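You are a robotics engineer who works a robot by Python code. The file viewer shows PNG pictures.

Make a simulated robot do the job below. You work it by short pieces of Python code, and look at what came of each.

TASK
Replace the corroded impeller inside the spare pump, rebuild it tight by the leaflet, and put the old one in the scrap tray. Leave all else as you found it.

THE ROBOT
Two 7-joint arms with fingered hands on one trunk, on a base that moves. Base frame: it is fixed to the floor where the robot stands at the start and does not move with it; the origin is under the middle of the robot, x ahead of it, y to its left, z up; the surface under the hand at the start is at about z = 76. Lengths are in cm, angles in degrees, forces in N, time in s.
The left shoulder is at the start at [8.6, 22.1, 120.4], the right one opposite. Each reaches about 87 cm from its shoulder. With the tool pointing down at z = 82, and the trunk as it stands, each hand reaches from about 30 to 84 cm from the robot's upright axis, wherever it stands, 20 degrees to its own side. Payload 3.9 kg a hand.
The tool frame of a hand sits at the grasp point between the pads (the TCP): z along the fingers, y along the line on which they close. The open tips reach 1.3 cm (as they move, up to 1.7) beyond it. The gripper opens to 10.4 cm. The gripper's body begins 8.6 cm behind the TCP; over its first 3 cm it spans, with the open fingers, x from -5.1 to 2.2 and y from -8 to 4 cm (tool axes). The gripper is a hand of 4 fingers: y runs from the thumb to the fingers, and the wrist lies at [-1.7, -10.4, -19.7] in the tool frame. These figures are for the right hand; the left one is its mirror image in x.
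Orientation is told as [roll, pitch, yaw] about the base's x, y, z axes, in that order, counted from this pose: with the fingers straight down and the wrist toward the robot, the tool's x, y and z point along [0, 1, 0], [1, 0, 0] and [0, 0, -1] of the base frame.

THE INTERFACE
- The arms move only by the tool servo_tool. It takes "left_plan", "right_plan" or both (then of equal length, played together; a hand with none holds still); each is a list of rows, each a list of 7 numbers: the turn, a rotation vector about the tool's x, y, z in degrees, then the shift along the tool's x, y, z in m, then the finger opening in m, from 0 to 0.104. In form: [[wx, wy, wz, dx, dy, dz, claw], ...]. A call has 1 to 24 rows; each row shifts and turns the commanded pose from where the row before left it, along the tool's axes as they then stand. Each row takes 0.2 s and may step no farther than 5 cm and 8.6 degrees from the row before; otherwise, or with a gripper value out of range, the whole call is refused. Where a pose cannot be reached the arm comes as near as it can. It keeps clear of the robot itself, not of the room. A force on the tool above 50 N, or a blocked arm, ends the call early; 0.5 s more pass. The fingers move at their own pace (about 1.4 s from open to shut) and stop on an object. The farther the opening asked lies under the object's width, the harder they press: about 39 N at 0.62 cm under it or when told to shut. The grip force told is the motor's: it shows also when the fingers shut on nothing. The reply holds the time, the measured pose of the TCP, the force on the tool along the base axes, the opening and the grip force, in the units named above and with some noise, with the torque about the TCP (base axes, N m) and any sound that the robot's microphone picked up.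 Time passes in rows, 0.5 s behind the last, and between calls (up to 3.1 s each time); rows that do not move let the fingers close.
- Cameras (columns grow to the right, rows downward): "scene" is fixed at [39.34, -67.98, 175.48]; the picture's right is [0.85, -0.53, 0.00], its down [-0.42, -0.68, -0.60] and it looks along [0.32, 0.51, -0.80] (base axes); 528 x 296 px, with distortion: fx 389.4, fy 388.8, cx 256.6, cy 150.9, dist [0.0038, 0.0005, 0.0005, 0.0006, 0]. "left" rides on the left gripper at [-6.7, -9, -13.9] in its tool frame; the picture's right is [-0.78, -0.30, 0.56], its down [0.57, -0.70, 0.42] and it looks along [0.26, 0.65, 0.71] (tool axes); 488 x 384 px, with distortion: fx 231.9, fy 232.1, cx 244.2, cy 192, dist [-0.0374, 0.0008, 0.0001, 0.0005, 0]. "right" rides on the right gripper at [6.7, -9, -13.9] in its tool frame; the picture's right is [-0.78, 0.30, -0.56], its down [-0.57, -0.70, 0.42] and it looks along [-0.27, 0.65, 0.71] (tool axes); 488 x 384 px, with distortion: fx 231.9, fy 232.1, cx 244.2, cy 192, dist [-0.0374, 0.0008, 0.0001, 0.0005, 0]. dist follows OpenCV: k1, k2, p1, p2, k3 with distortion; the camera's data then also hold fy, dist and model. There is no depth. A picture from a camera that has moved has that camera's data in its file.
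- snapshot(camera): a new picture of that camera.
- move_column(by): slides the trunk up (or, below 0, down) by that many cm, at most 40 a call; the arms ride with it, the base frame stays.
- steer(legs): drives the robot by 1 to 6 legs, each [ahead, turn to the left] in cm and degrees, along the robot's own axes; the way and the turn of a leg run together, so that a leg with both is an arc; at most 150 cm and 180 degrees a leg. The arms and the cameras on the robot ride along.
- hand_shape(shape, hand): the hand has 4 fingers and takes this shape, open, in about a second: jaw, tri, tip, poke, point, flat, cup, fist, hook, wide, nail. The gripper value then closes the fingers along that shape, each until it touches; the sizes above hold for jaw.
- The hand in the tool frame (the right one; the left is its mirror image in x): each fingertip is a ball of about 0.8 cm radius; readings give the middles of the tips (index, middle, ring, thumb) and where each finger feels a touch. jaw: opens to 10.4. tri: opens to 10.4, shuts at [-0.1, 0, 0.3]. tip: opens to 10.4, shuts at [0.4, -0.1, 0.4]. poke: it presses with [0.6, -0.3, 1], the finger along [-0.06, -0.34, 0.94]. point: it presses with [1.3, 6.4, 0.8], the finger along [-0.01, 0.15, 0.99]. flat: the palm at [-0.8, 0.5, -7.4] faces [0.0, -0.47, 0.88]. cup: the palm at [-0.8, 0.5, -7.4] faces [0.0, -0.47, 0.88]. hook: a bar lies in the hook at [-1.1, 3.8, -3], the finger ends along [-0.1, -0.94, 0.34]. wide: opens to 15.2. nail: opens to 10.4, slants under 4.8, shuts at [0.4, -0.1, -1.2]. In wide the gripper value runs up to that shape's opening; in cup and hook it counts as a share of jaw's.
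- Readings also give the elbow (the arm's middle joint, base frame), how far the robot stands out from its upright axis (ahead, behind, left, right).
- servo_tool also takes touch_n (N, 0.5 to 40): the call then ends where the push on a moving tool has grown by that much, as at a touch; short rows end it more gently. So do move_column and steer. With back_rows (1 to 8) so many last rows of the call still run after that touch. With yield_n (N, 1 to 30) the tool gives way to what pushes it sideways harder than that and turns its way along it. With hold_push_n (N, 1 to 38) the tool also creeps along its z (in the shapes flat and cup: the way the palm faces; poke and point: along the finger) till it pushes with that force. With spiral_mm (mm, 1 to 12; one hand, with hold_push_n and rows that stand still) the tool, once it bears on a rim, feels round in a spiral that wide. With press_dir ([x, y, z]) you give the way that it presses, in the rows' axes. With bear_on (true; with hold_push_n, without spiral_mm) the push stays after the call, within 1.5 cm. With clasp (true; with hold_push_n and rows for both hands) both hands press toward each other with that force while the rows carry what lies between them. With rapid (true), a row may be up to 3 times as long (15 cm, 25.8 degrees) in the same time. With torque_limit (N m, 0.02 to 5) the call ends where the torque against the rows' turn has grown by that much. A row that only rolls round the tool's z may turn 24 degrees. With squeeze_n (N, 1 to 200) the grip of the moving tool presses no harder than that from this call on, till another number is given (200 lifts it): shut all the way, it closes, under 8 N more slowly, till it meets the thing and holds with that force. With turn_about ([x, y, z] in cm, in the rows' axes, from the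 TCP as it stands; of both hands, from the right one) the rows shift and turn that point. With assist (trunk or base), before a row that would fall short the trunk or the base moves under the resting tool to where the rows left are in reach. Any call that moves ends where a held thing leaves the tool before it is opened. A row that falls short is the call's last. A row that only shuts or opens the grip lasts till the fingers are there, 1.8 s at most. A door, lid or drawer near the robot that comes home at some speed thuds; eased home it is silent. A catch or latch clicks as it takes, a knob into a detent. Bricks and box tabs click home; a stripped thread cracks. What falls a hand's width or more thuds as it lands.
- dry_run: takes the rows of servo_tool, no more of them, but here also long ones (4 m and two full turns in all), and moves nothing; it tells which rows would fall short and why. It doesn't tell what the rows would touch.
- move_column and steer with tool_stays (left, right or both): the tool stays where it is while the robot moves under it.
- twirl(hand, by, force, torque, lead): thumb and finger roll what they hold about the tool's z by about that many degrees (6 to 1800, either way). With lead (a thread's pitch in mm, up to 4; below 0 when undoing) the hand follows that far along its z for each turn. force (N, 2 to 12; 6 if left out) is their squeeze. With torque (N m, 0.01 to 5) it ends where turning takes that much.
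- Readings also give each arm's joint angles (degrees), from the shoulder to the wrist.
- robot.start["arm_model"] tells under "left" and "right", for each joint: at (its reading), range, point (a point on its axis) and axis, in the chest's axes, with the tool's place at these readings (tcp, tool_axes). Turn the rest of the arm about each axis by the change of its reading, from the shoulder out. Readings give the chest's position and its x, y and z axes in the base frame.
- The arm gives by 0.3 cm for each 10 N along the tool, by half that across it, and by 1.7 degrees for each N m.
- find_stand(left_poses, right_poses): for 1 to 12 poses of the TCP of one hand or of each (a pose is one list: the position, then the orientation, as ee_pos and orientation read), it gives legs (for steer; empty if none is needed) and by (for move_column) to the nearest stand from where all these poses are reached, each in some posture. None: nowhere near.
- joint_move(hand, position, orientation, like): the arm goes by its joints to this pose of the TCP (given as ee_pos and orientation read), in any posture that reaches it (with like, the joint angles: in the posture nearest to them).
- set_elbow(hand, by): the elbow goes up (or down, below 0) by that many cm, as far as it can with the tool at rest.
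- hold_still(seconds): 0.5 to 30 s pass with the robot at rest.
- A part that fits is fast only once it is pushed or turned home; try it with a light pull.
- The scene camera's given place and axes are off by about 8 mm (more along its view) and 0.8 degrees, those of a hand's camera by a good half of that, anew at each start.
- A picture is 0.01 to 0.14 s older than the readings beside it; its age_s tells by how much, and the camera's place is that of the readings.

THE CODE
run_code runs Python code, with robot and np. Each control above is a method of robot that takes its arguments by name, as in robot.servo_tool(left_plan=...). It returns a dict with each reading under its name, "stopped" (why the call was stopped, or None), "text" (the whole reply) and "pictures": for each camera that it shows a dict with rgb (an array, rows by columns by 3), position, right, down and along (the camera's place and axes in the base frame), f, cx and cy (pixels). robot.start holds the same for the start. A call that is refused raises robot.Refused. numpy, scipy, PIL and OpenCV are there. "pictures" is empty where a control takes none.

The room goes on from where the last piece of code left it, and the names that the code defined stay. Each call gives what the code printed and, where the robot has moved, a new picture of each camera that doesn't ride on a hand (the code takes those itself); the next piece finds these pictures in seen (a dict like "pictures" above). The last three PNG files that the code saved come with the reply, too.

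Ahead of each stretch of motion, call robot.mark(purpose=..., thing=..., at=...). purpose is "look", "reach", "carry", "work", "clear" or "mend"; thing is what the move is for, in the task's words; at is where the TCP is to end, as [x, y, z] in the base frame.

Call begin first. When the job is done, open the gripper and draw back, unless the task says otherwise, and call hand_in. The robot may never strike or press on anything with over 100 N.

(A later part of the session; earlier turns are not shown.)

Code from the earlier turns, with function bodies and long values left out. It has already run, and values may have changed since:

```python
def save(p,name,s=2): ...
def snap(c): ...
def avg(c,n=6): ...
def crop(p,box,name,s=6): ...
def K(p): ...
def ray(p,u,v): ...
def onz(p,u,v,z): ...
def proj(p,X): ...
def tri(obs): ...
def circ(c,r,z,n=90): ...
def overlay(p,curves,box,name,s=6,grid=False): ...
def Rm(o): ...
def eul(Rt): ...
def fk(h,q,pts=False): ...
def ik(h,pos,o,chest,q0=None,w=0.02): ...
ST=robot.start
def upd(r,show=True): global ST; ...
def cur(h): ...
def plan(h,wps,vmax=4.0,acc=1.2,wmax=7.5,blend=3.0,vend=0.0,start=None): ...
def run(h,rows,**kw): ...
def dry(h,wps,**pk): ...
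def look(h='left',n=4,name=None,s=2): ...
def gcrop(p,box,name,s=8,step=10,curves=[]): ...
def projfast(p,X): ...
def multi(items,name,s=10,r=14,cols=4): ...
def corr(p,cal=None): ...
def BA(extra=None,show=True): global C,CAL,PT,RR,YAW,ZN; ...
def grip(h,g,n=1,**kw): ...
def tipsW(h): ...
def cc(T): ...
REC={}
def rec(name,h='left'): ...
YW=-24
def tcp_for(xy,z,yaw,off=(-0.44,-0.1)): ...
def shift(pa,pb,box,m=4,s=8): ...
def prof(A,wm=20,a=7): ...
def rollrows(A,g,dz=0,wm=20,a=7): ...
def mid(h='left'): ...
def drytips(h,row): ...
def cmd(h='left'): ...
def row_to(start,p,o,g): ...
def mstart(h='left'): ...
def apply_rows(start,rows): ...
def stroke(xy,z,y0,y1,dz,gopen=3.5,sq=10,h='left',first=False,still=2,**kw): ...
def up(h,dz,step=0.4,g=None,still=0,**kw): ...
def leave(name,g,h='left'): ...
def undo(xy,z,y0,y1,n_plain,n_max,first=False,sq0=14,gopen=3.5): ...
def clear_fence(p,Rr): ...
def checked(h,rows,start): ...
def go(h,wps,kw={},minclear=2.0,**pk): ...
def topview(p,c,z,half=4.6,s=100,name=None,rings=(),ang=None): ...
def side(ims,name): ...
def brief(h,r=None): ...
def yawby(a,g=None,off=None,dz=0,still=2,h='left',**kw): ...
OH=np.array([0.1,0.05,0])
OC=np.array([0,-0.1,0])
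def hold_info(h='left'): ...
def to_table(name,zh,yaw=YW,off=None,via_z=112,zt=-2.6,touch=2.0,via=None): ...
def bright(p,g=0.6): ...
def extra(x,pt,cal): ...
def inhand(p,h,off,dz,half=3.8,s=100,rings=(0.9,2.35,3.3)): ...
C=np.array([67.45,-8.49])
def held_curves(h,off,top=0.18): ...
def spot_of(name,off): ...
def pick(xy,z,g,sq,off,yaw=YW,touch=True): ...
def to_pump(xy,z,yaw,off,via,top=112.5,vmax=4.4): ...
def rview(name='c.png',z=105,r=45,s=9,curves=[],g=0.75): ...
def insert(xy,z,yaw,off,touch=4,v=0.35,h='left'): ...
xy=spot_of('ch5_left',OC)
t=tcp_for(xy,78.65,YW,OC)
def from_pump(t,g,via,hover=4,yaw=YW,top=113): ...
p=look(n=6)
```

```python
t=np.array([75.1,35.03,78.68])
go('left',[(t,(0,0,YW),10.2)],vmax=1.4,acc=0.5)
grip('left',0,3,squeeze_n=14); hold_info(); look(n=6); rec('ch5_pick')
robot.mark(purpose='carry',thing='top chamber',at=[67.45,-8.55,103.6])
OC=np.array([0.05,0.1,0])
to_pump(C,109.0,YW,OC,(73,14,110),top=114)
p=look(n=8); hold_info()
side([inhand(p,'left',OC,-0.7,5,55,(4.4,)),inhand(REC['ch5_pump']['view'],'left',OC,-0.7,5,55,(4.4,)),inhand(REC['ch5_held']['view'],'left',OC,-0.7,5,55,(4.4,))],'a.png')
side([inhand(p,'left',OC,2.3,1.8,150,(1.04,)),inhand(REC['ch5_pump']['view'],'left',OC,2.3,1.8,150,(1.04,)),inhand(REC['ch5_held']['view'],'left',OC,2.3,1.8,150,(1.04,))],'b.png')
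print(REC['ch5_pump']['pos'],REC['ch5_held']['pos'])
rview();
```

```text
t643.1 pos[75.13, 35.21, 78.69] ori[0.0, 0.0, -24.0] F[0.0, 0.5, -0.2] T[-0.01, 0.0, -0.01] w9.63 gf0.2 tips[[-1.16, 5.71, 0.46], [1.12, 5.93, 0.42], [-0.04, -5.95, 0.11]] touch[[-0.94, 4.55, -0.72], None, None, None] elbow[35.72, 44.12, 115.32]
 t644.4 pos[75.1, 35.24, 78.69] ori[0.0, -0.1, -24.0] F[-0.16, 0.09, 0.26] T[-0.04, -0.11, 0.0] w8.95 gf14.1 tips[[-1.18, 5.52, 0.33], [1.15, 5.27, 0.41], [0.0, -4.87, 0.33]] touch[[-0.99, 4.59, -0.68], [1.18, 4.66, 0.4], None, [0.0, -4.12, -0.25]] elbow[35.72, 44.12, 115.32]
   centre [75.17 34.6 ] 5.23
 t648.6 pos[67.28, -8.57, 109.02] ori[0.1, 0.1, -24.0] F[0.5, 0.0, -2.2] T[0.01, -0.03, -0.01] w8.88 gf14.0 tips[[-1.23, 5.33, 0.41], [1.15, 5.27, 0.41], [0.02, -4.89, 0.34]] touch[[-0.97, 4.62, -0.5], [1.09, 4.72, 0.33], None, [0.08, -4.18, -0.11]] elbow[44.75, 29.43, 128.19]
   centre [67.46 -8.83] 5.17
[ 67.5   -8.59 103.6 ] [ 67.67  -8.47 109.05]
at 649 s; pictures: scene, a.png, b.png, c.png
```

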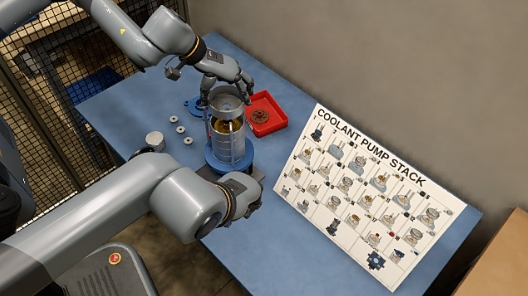

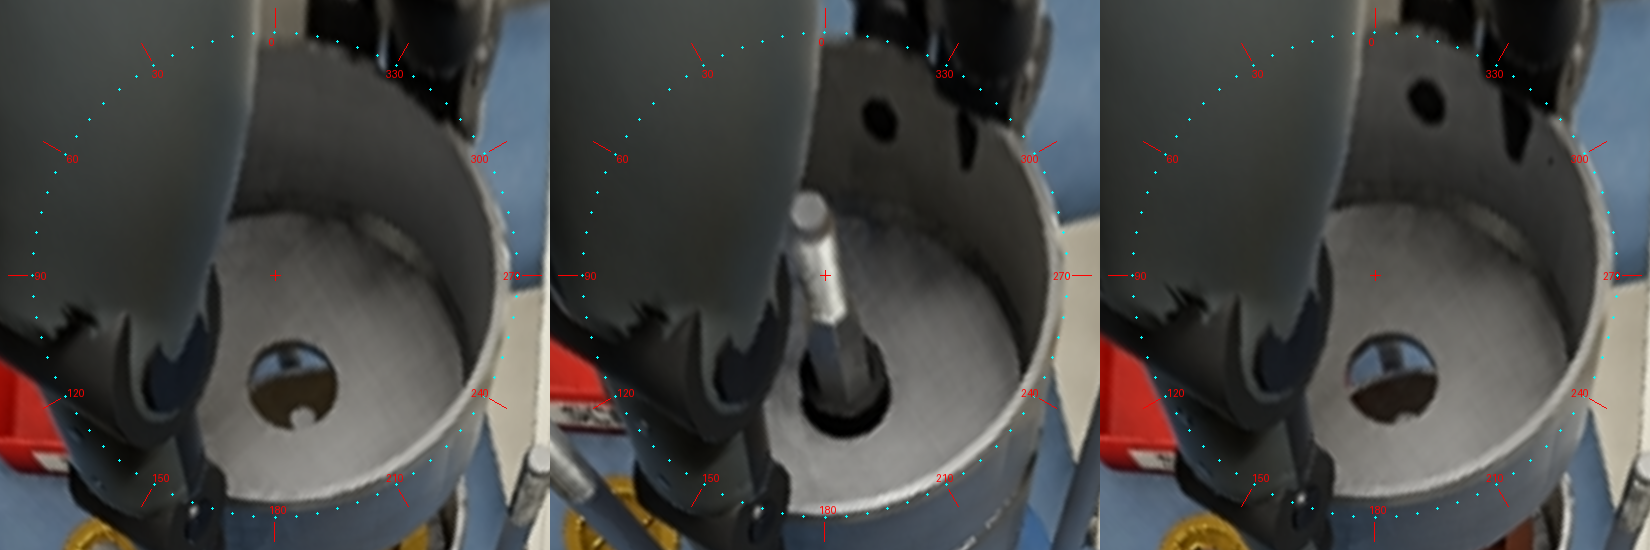

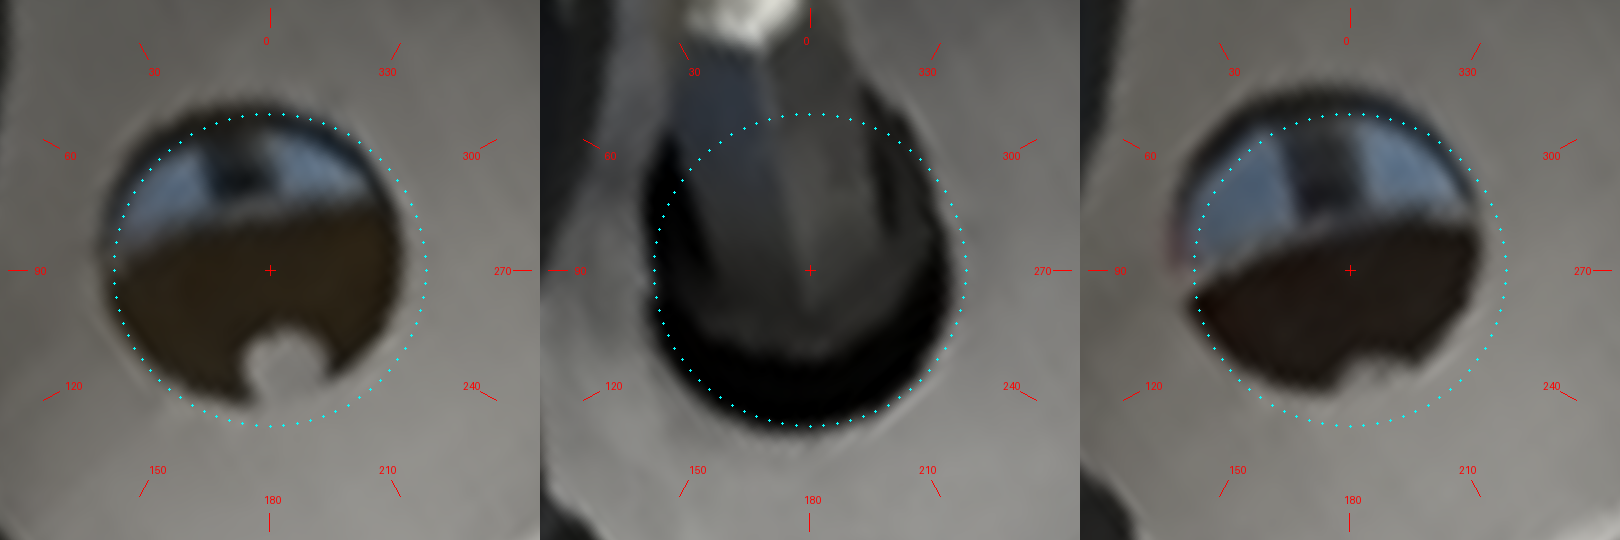

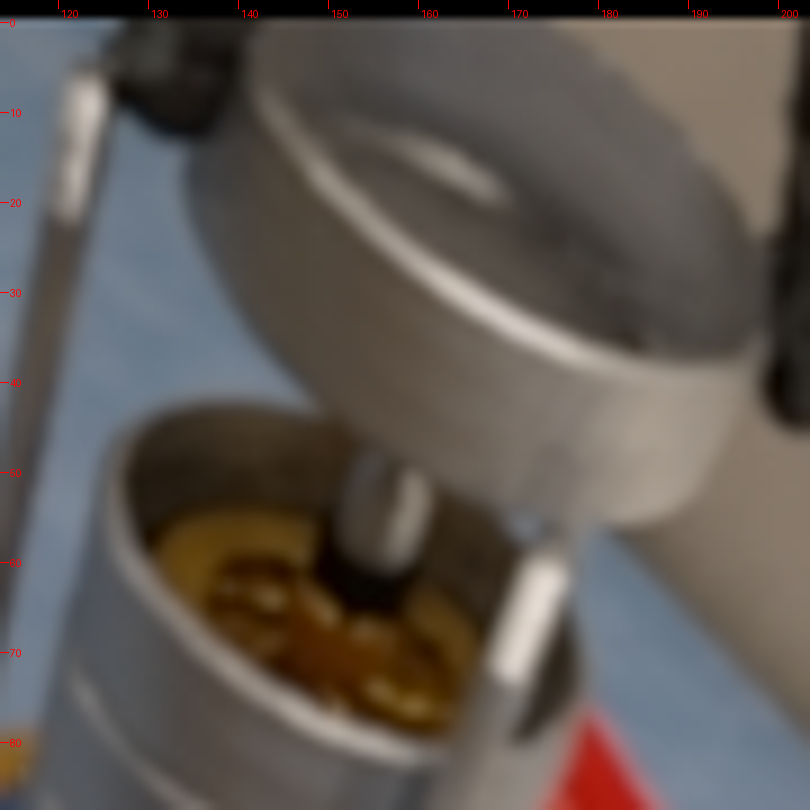

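```python
insert([67.3,-8.62],103.2,YW,(0,0),touch=5)
p=look(n=6)
gcrop(corr(bright(p,0.8)),(200,160,340,320),'b.png',6,curves=[circ(C,4.4,104.3),circ(C,4.4,101.3)]);rview(z=103,curves=[circ(C,4.4,104.3),circ(C,4.4,101.3)]);
```

```text
t652.2 pos[67.43, -8.65, 104.58] ori[0.0, 0.1, -24.0] F[0.9, 1.7, -0.4] T[0.03, 0.0, 0.01] w8.7 gf13.8 tips[[-1.17, 5.3, 0.34], [1.1, 5.3, 0.38], [0.08, -4.81, 0.27]] touch[[-0.93, 4.66, -0.74], [1.16, 4.74, 0.4], None, [0.09, -4.19, 0.03]] elbow[45.17, 29.68, 126.49]
  STOP: stopped in row 16 (left hand): the force on the tool changed by as much as was asked; the commanded pose now l
at 652 s; pictures: scene, b.png, c.png
```

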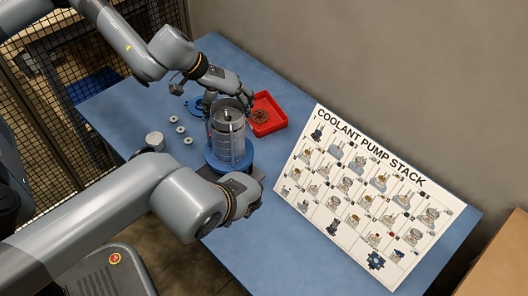

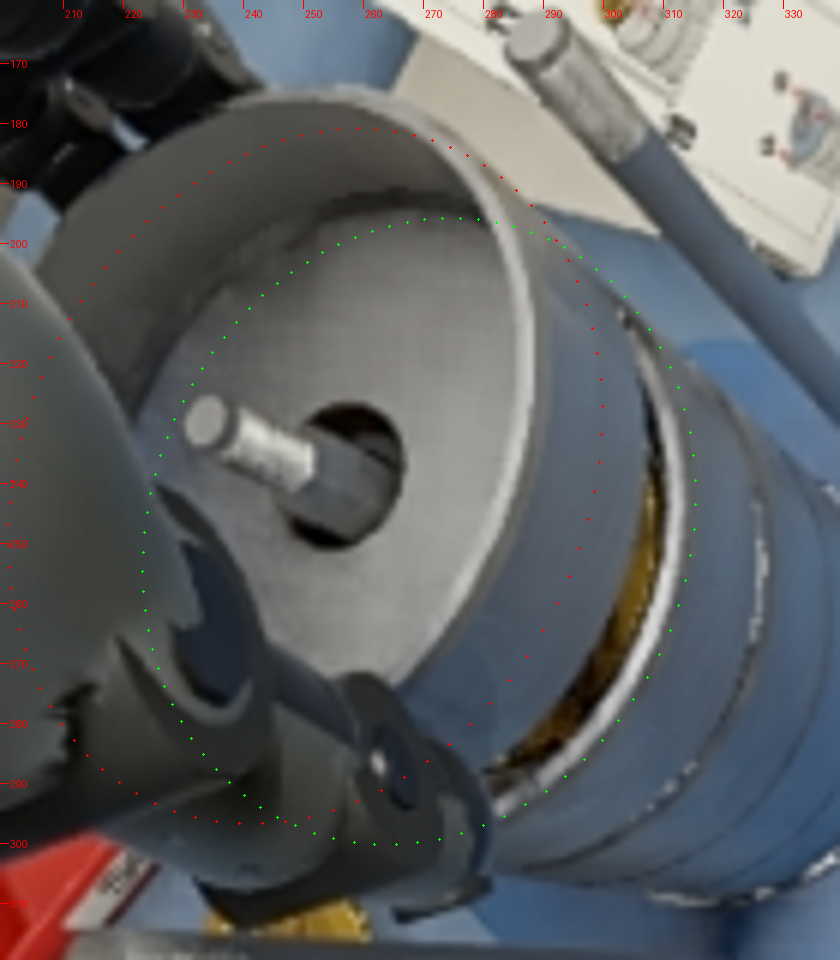

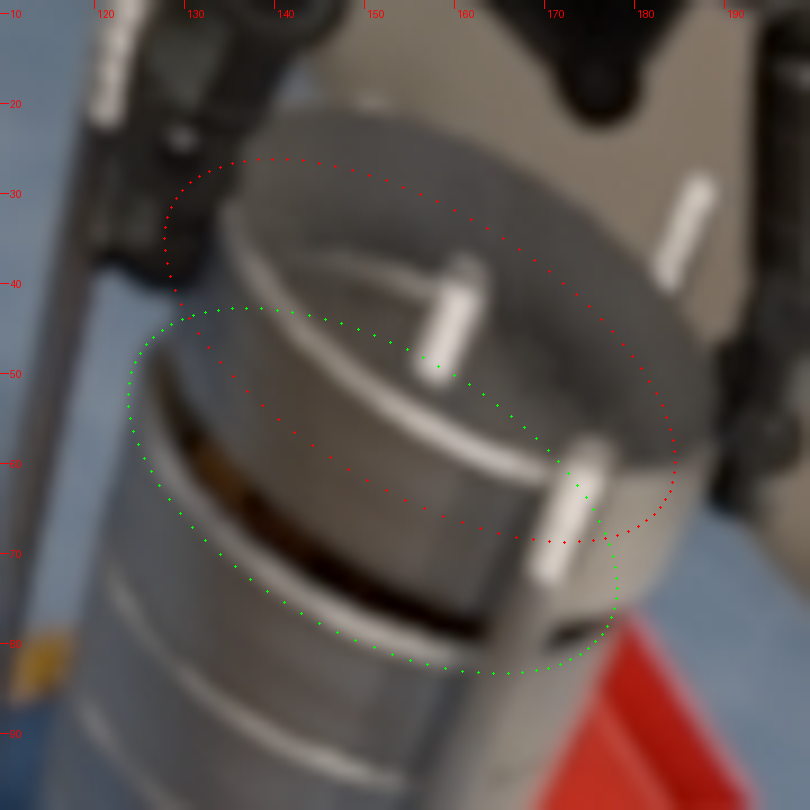

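```python
p=look(n=10)
pb=bright(p,0.6)
side([topview(pb,C,102.3,1.8,150,rings=(1.04,0.9)),topview(pb,C,105.6,1.8,150,rings=(.3,)),topview(pb,C,105.25,5,54,rings=(4.35,))],'a.png')
r_=REC['ch5_pump']['view']; pb=bright(r_,0.6)
side([topview(pb,C,101.3,1.8,150,rings=(1.04,0.9)),topview(pb,C,105.6,1.8,150,rings=(.3,)),topview(pb,C,104.27,5,54,rings=(4.35,))],'b.png')
pr=avg('right',8)|{'hand':'right'}
side([topview(bright(pr),C,105.25,5.5,70,rings=(4.35,)),topview(bright(pr),C,101.3,5.5,70,rings=(4.35,))],'c.png')
print(cmd()[0])
```

```text
[ 67.27543982  -8.66144629 104.64744021]
at 652 s; pictures: scene, a.png, b.png, c.png
```

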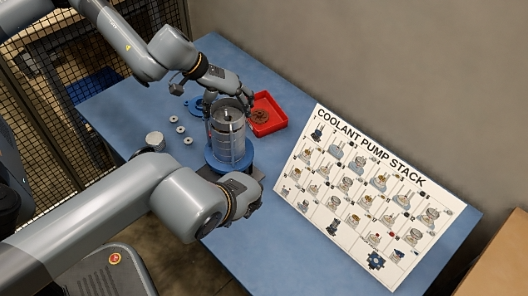

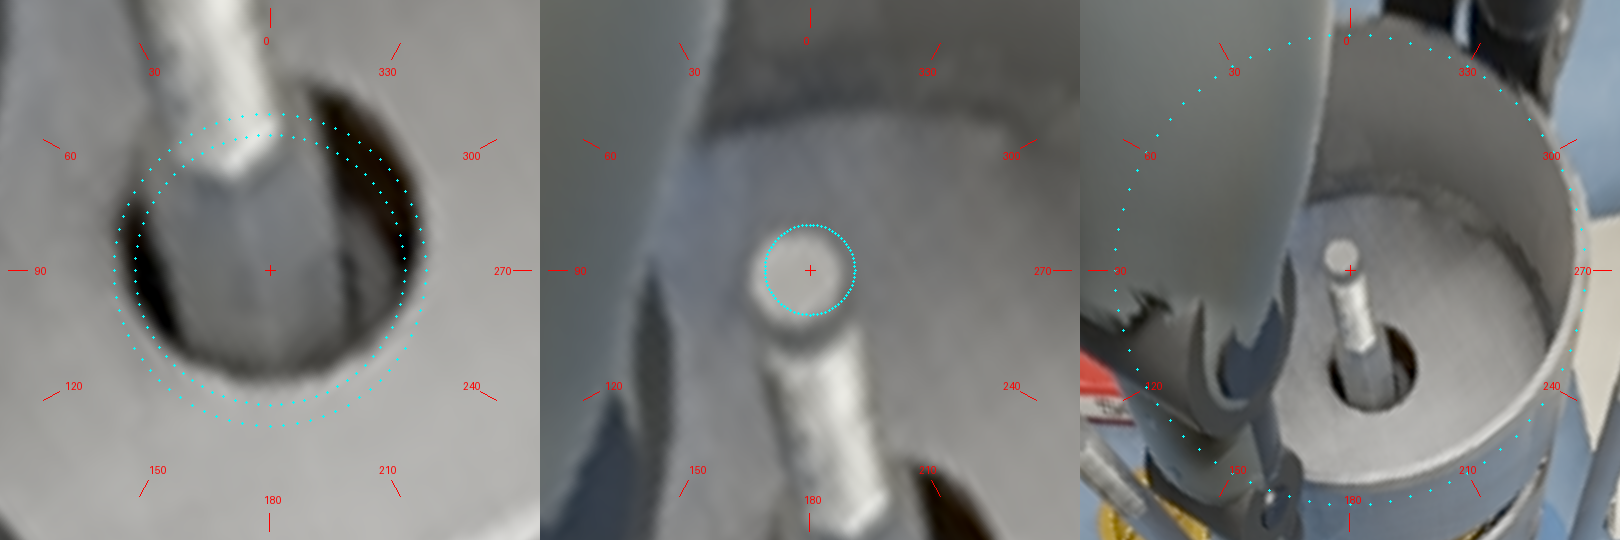

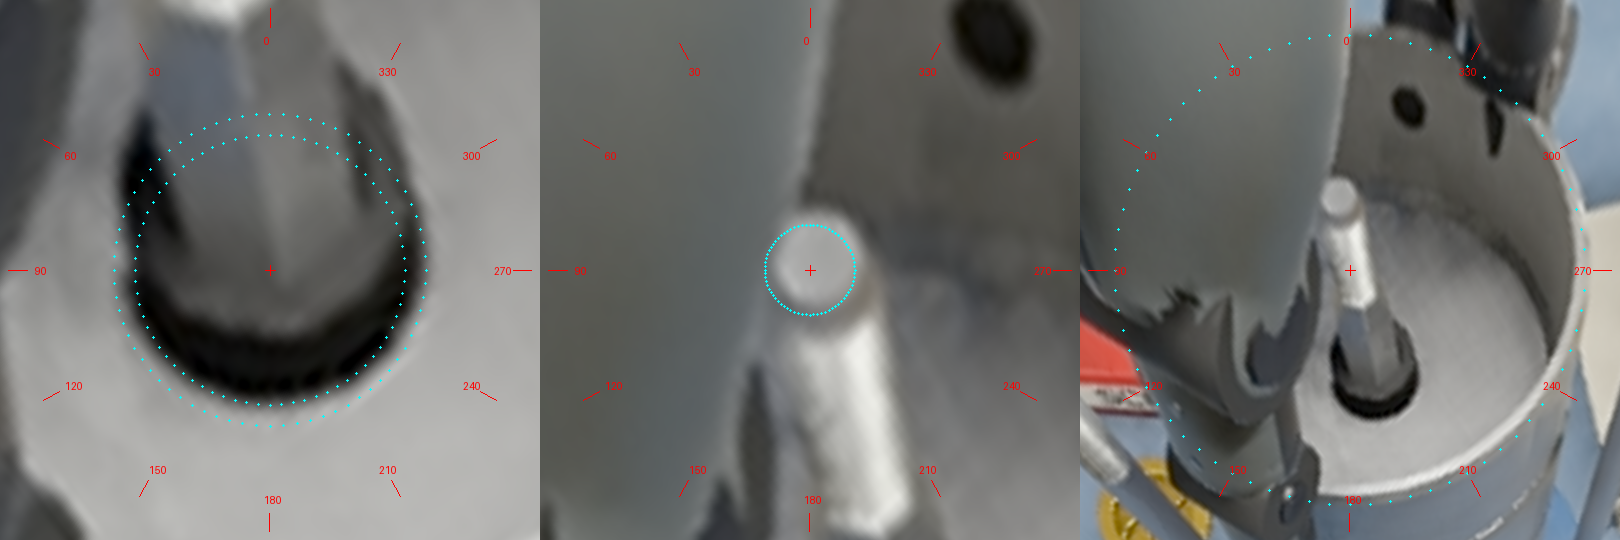

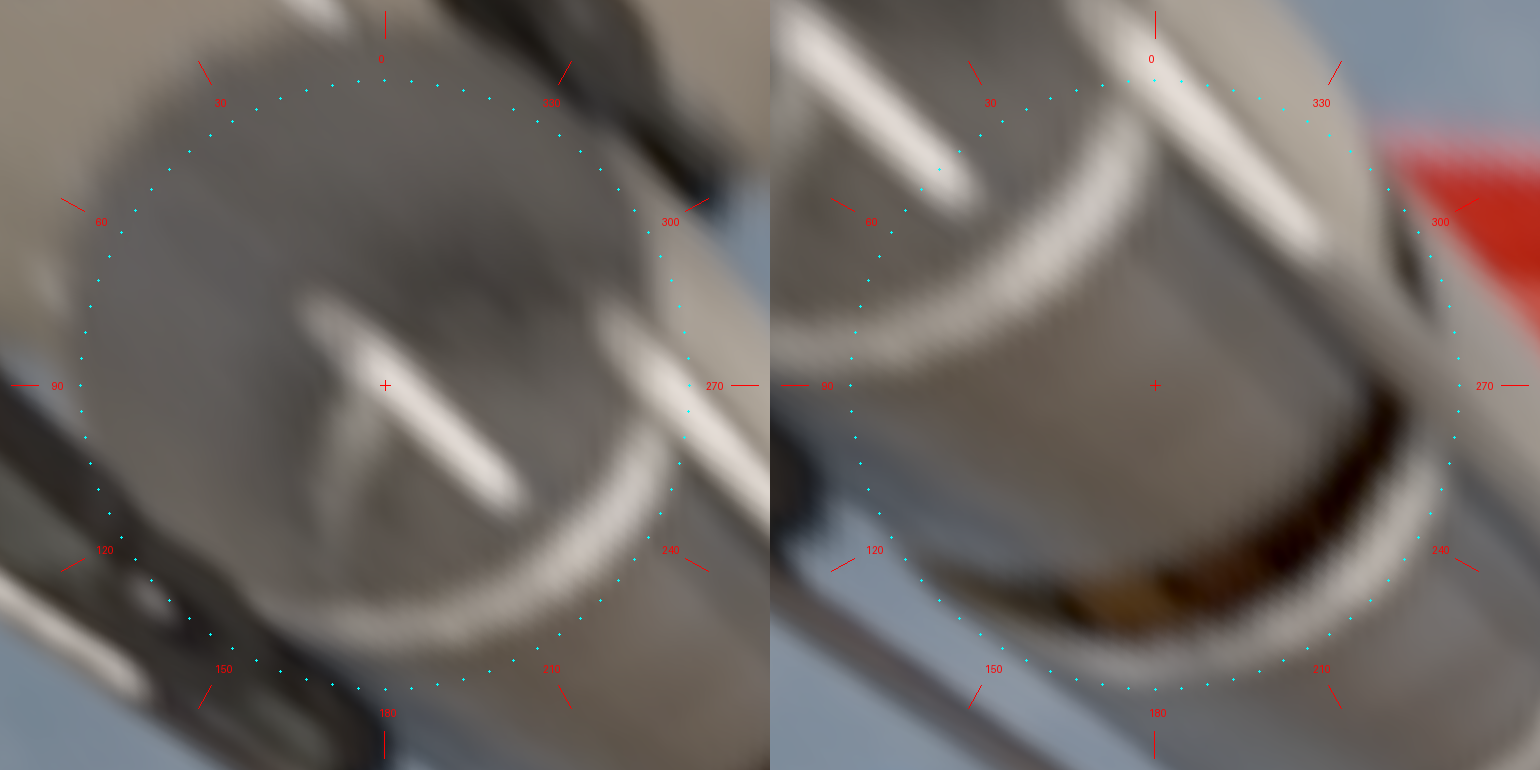

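```python
go('left',[((67.13,-8.52,104.8),(0,0,YW),None),((67.15,-8.52,103.2),None,None)],vmax=0.2,acc=0.3,blend=0.05,kw=dict(touch_n=6))
p=look(n=6)
gcrop(corr(bright(p,0.8)),(200,160,340,320),'b.png',6,curves=[circ(C,4.4,104.3),circ(C,4.4,101.3)]);rview(z=103,curves=[circ(C,4.4,104.3),circ(C,4.4,101.3)]);
```

```text
t653.9 pos[67.18, -8.4, 104.82] ori[0.0, 0.1, -24.0] F[-0.1, -0.4, -1.5] T[0.03, 0.01, 0.01] w8.82 gf14.3 tips[[-1.17, 5.3, 0.34], [1.1, 5.3, 0.38], [0.0, -4.76, 0.43]] touch[[-1.02, 4.69, -0.63], [1.08, 4.74, 0.4], None, [-0.02, -4.19, -0.04]] elbow[45.27, 30.01, 126.4]
  STOP: stopped in row 6 (left hand): the force on the tool changed by as much as was asked; the commanded pose now li
at 654 s; pictures: scene, b.png, c.png
```

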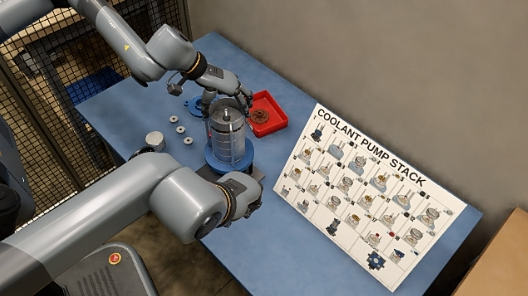

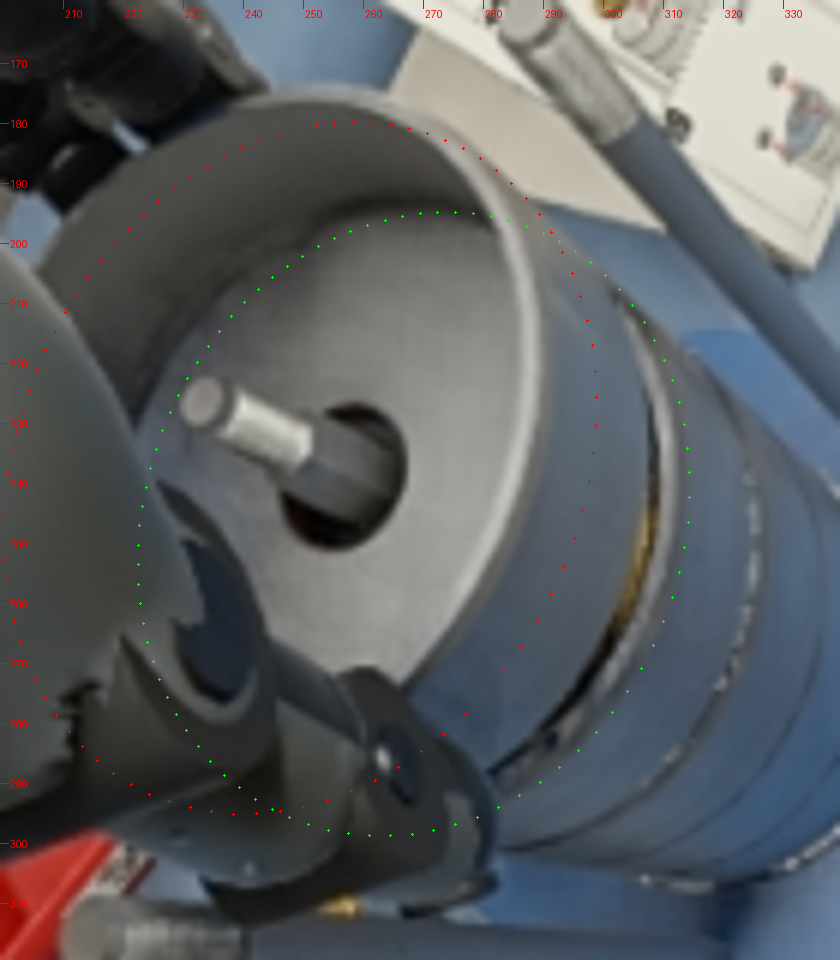

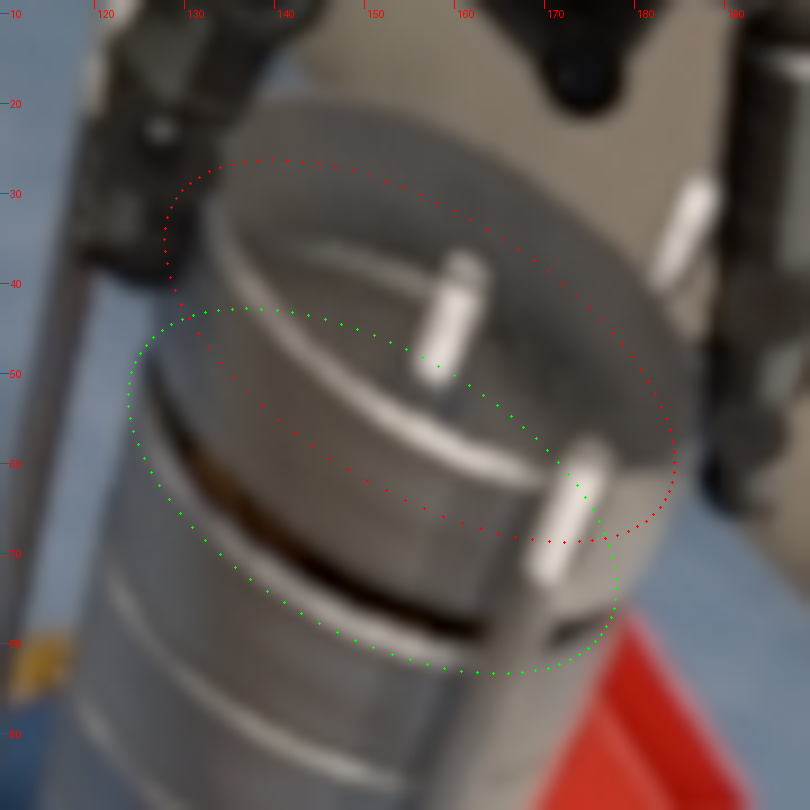

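```python
p=look(n=10)
pb=bright(p,0.6); z=ST['left_ee_pos'][2]
side([topview(pb,C,z-2.28,1.8,150,rings=(1.04,0.9)),topview(pb,C,105.6,1.8,150,rings=(.3,)),topview(pb,C,z+0.67,5,54,rings=(4.35,))],'a.png')
gcrop(corr(bright(p,0.5)),(225,210,280,260),'b.png',18,curves=[circ(C,.9,102.1),circ(C,.3,105.6)])
print(cmd()[0])
```

```text
[ 67.1778813   -8.52078633 104.73184631]
at 654 s; pictures: scene, a.png, b.png
```

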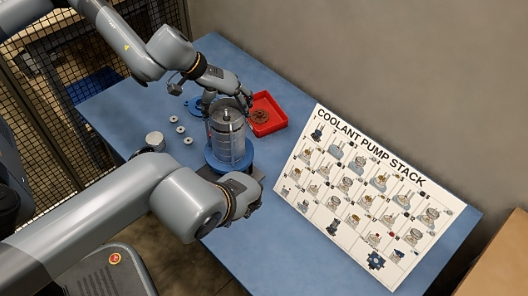

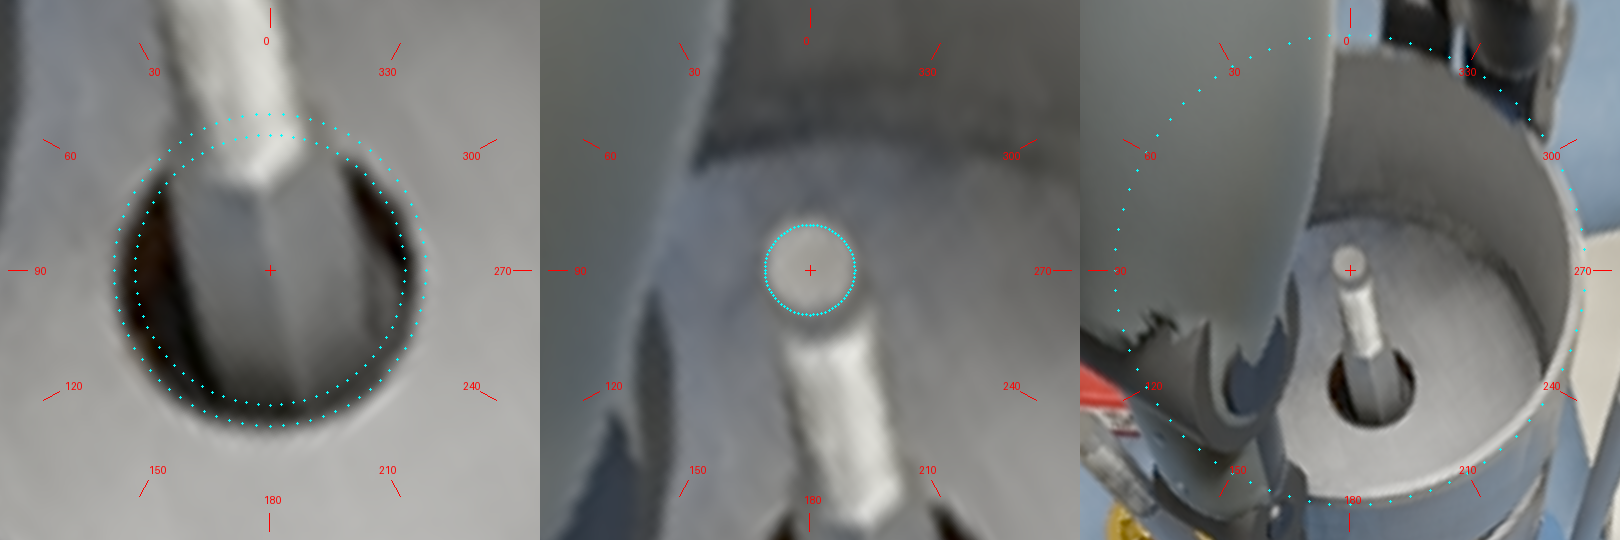

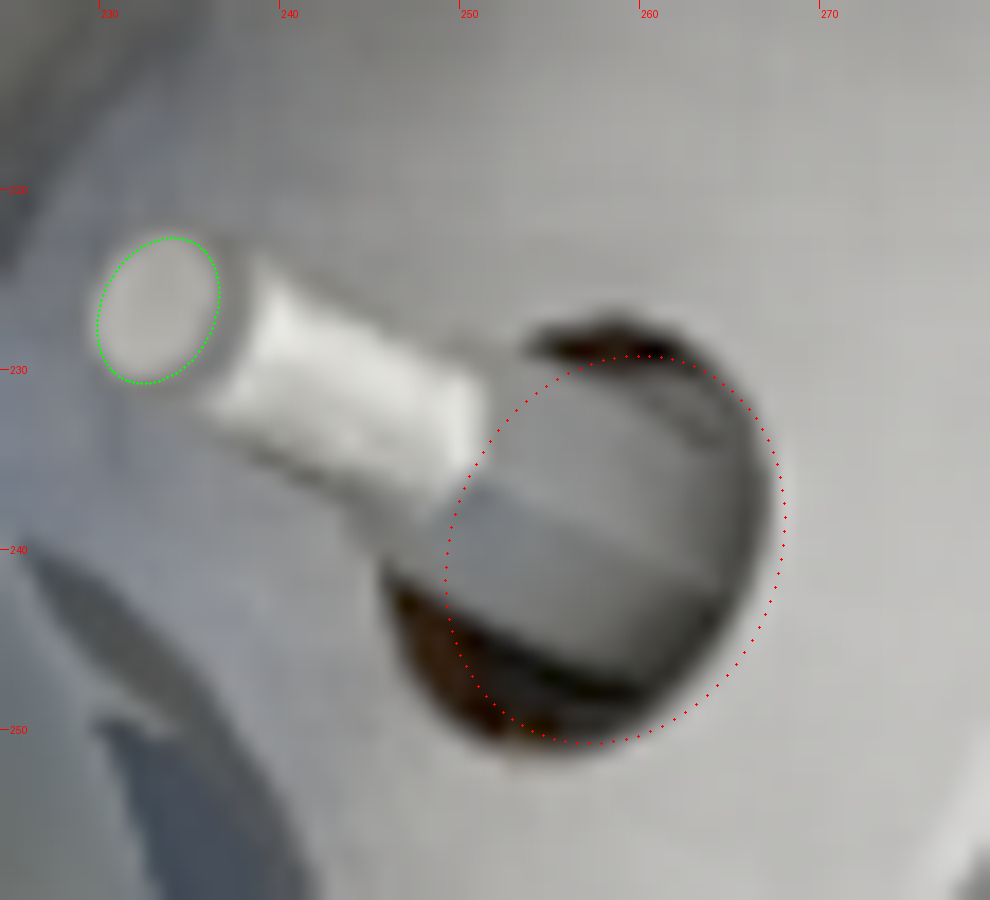

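```python
run('left',[row_to(cmd(),(67.27,-8.54,104.72),(0,0,YW),0)])
r=run('left',[[0]*7]*3,hold_push_n=9,spiral_mm=2.5); print(r['text'].split('\n')[-4:])
p=look(n=6)
gcrop(corr(bright(p,0.8)),(200,160,340,320),'b.png',6,curves=[circ(C,4.4,104.3),circ(C,4.4,101.3)]);rview(z=103,curves=[circ(C,4.4,104.3),circ(C,4.4,101.3)]);
```

```text
t655.0 pos[67.27, -8.5, 104.75] ori[0.0, 0.1, -24.0] F[0.5, 0.0, 0.5] T[0.0, 0.02, 0.02] w8.77 gf14.4 tips[[-1.17, 5.3, 0.34], [1.1, 5.3, 0.38], [0.0, -4.76, 0.43]] touch[[-0.94, 4.74, -0.74], [1.16, 4.79, 0.41], None, [0.1, -4.15, -0.05]] elbow[45.1, 29.85, 126.3]
 t660.2 pos[67.1, -8.71, 103.47] ori[0.4, -2.4, -23.6] F[-0.06, 0.19, 2.6] T[0.01, 0.02, -0.01] w8.87 gf14.3 tips[[-1.22, 5.39, 0.45], [1.1, 5.3, 0.38], [0.0, -4.76, 0.43]] touch[[-0.98, 4.74, -0.6], [1.07, 4.84, 0.37], None, [0.13, -4.19, 0.11]] elbow[45.2, 29.95, 125.04]
  STOP: stopped in row 3 (left hand): it sank and bears again, or is held from two sides; the commanded pose is now th
  extra {'the left tool went since the first touch': [-0.16, -0.23, -1.11]}
['chest position: [8.66, -0.08, 119.95]', 'chest axes: [[1.0, -0.0001, -0.0003], [0.0001, 1.0, -0.0001], [0.0003, 0.0001, 1.0]]', 'stops so far: 1', 'stopped in row 3 (left hand): it sank and bears again, or is held from two sides; the commanded pose is now the measured one']
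at 660 s; pictures: scene, b.png, c.png
```

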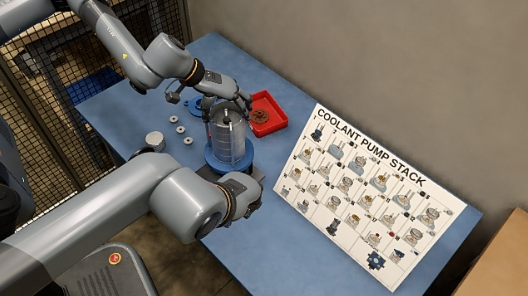

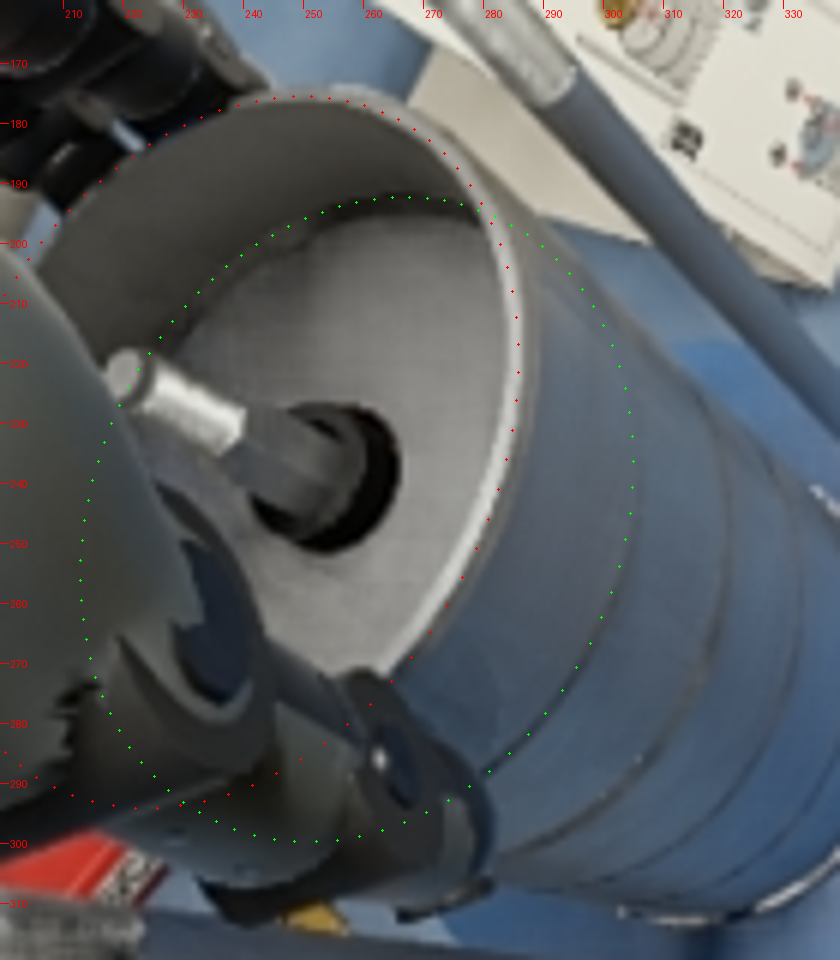

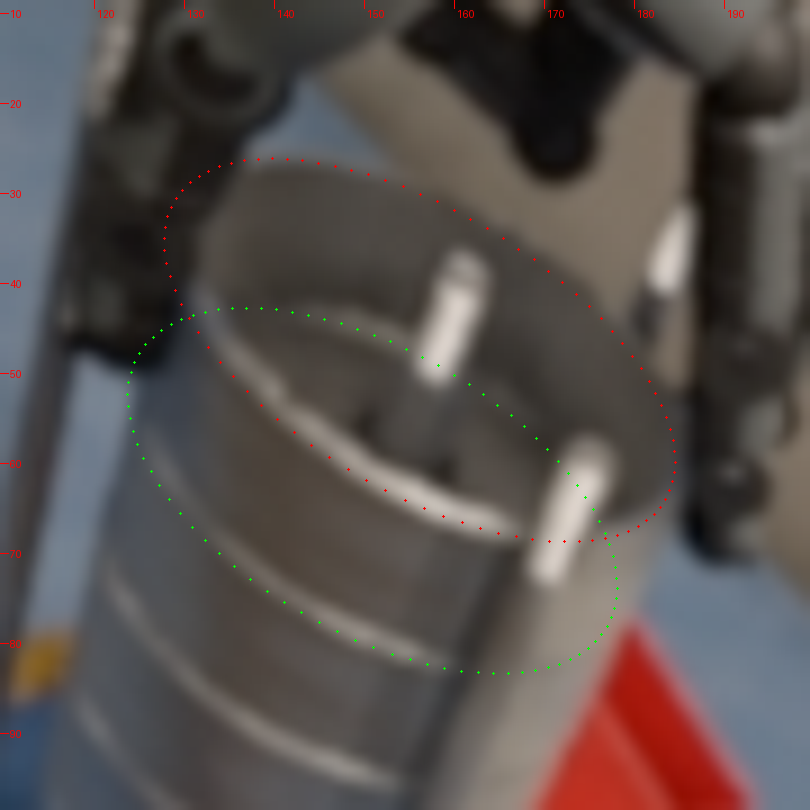

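```python
leave('top chamber',10.2)
xy=spot_of('imp5_left',OH); print(xy)
t=tcp_for(xy,78.0,YW,OH)
robot.mark(purpose='reach',thing='top impeller',at=list(t))
p0=cur('left')[0]
go('left',[((p0[0],p0[1],113),None,None),((72,7,110),(0,0,YW),3),(t+[0,0,11],None,2.3),(t+[0,0,4],None,2.3)],blend=3.5,vmax=4.4)
p=look(n=8)
side([topview(p,xy,76.62,3.8,100,rings=(0.9,2.35,3.3)),topview(p,xy,77.8,1.52,250,rings=(0.9,))],'a.png')
rview(z=103,curves=[circ(C,4.4,104.3),circ(C,4.4,101.3),circ(C,.9,102.1)]);
```

```text
t665.4 pos[67.18, -8.66, 103.45] ori[0.6, -2.0, -23.6] F[0.23, -0.17, 0.22] T[0.01, 0.0, -0.03] w9.67 gf0.1 tips[[-1.27, 5.84, 0.3], [1.11, 5.94, 0.44], [0.02, -5.89, 0.18]] touchNone elbow[45.12, 30.07, 125.06]
[76.64635088  8.48101757]
 t669.0 pos[76.65, 8.43, 81.9] ori[0.2, 0.1, -24.0] F[0.0, -0.5, 0.7] T[0.0, -0.01, -0.03] w2.03 gf0.0 tips[[-0.94, 1.95, 0.49], [1.11, 1.86, 0.37], [0.05, -1.96, 0.3]] touchNone elbow[42.5, 35.25, 113.58]
at 669 s; pictures: scene, a.png, c.png
```

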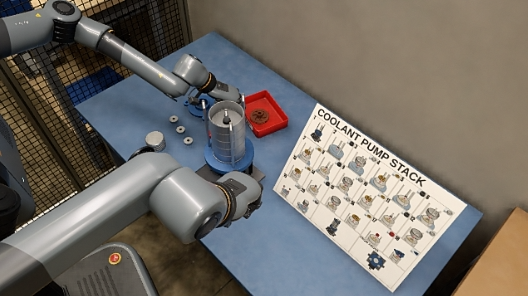

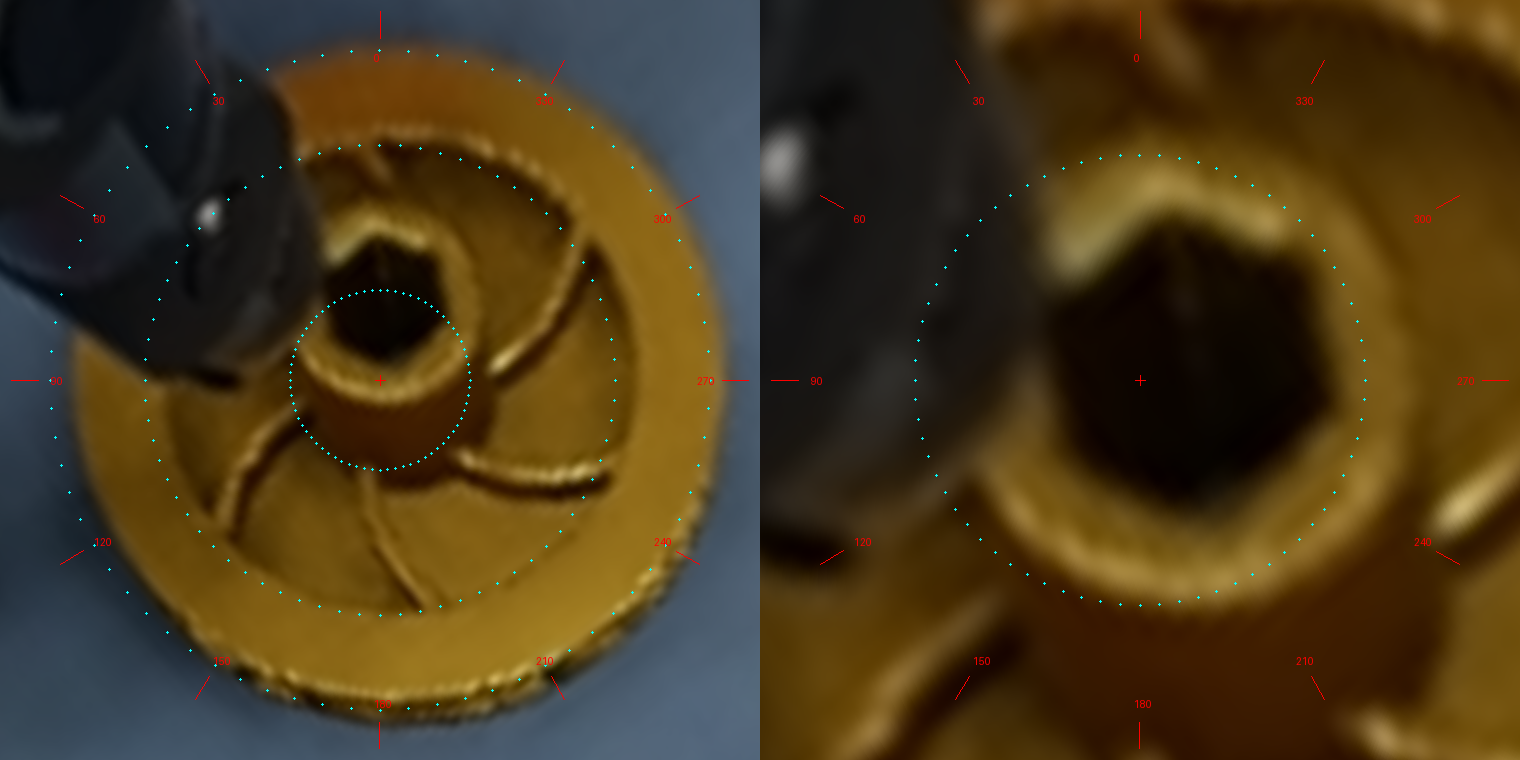

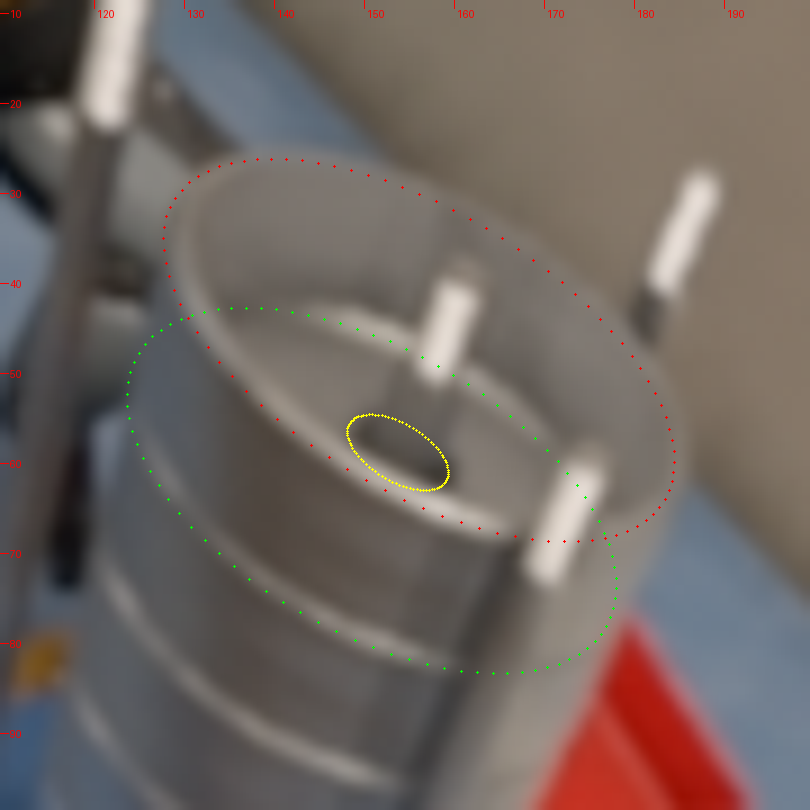

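```python
pick(xy+[0.05,-0.18],78.0,2.3,14,OH,yaw=-25); hold_info(); look(n=6); rec('imp5_pick')
robot.mark(purpose='carry',thing='top impeller',at=list(tcp_for(C,104.05,-19,OH)))
to_pump(C,108.2,-19,OH,(72,7,110),top=113)
p=look(n=8); hold_info()
side([inhand(p,'left',OH,1.36),inhand(p,'left',OH,0.18,1.52,250,(0.9,))],'a.png')
side([inhand(REC['imp5_pump']['view'],'left',OH,1.4),inhand(REC['imp5_pump']['view'],'left',OH,0.2,1.52,250,(0.9,))],'b.png'); print(REC['imp5_pump']['pos'],cmd()[0])
rview(z=105,curves=held_curves('left',OH)+[circ(C,.3,105.6)]);
```

```text
t670.5 pos[76.54, 8.17, 78.47] ori[0.2, 0.0, -25.1] F[-0.7, -0.9, 0.4] T[-0.01, 0.03, -0.01] w2.03 gf0.1 tips[[-0.94, 1.95, 0.49], [1.11, 1.86, 0.37], [0.05, -1.96, 0.3]] touchNone elbow[42.32, 34.15, 112.29]
 t672.1 pos[76.67, 8.24, 78.04] ori[0.1, 0.1, -25.1] F[1.0, -0.9, -0.2] T[0.01, 0.0, 0.0] w2.26 gf0.1 tips[[-0.94, 1.98, 0.4], [1.11, 1.86, 0.37], [0.05, -1.96, 0.3]] touchNone elbow[42.84, 33.59, 111.89]
  STOP: stopped in row 5 (left hand): the force on the tool changed by as much as was asked; the commanded pose now li
 t673.6 pos[76.65, 8.22, 78.06] ori[0.1, 0.0, -25.1] F[0.17, -0.07, 0.42] T[-0.01, 0.01, -0.02] w0.88 gf9.7 tips[[-0.84, 0.94, 0.41], [1.06, 1.3, 0.38], [-0.03, -1.47, 0.28]] touch[[-0.29, 0.51, 0.42], [0.96, 0.71, 0.4], None, [0.07, -0.7, 0.26]] elbow[42.49, 33.92, 111.85]
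   centre [76.78  8.52] 1.5
 t677.4 pos[67.36, -8.64, 108.16] ori[0.0, -0.2, -18.9] F[-0.2, -0.5, -1.1] T[-0.02, 0.01, -0.02] w0.99 gf13.9 tips[[-0.83, 0.91, 0.31], [1.07, 1.2, 0.31], [0.02, -1.37, 0.24]] touch[[-0.46, 0.5, 0.29], [1.01, 0.71, 0.3], None, [0.08, -0.8, 0.17]] elbow[45.21, 29.26, 127.6]
   centre [67.47 -8.39] 1.42
[ 67.27  -8.46 104.1 ] [ 67.35020339  -8.57129299 108.18739646]
at 677 s; pictures: scene, a.png, b.png, c.png
```

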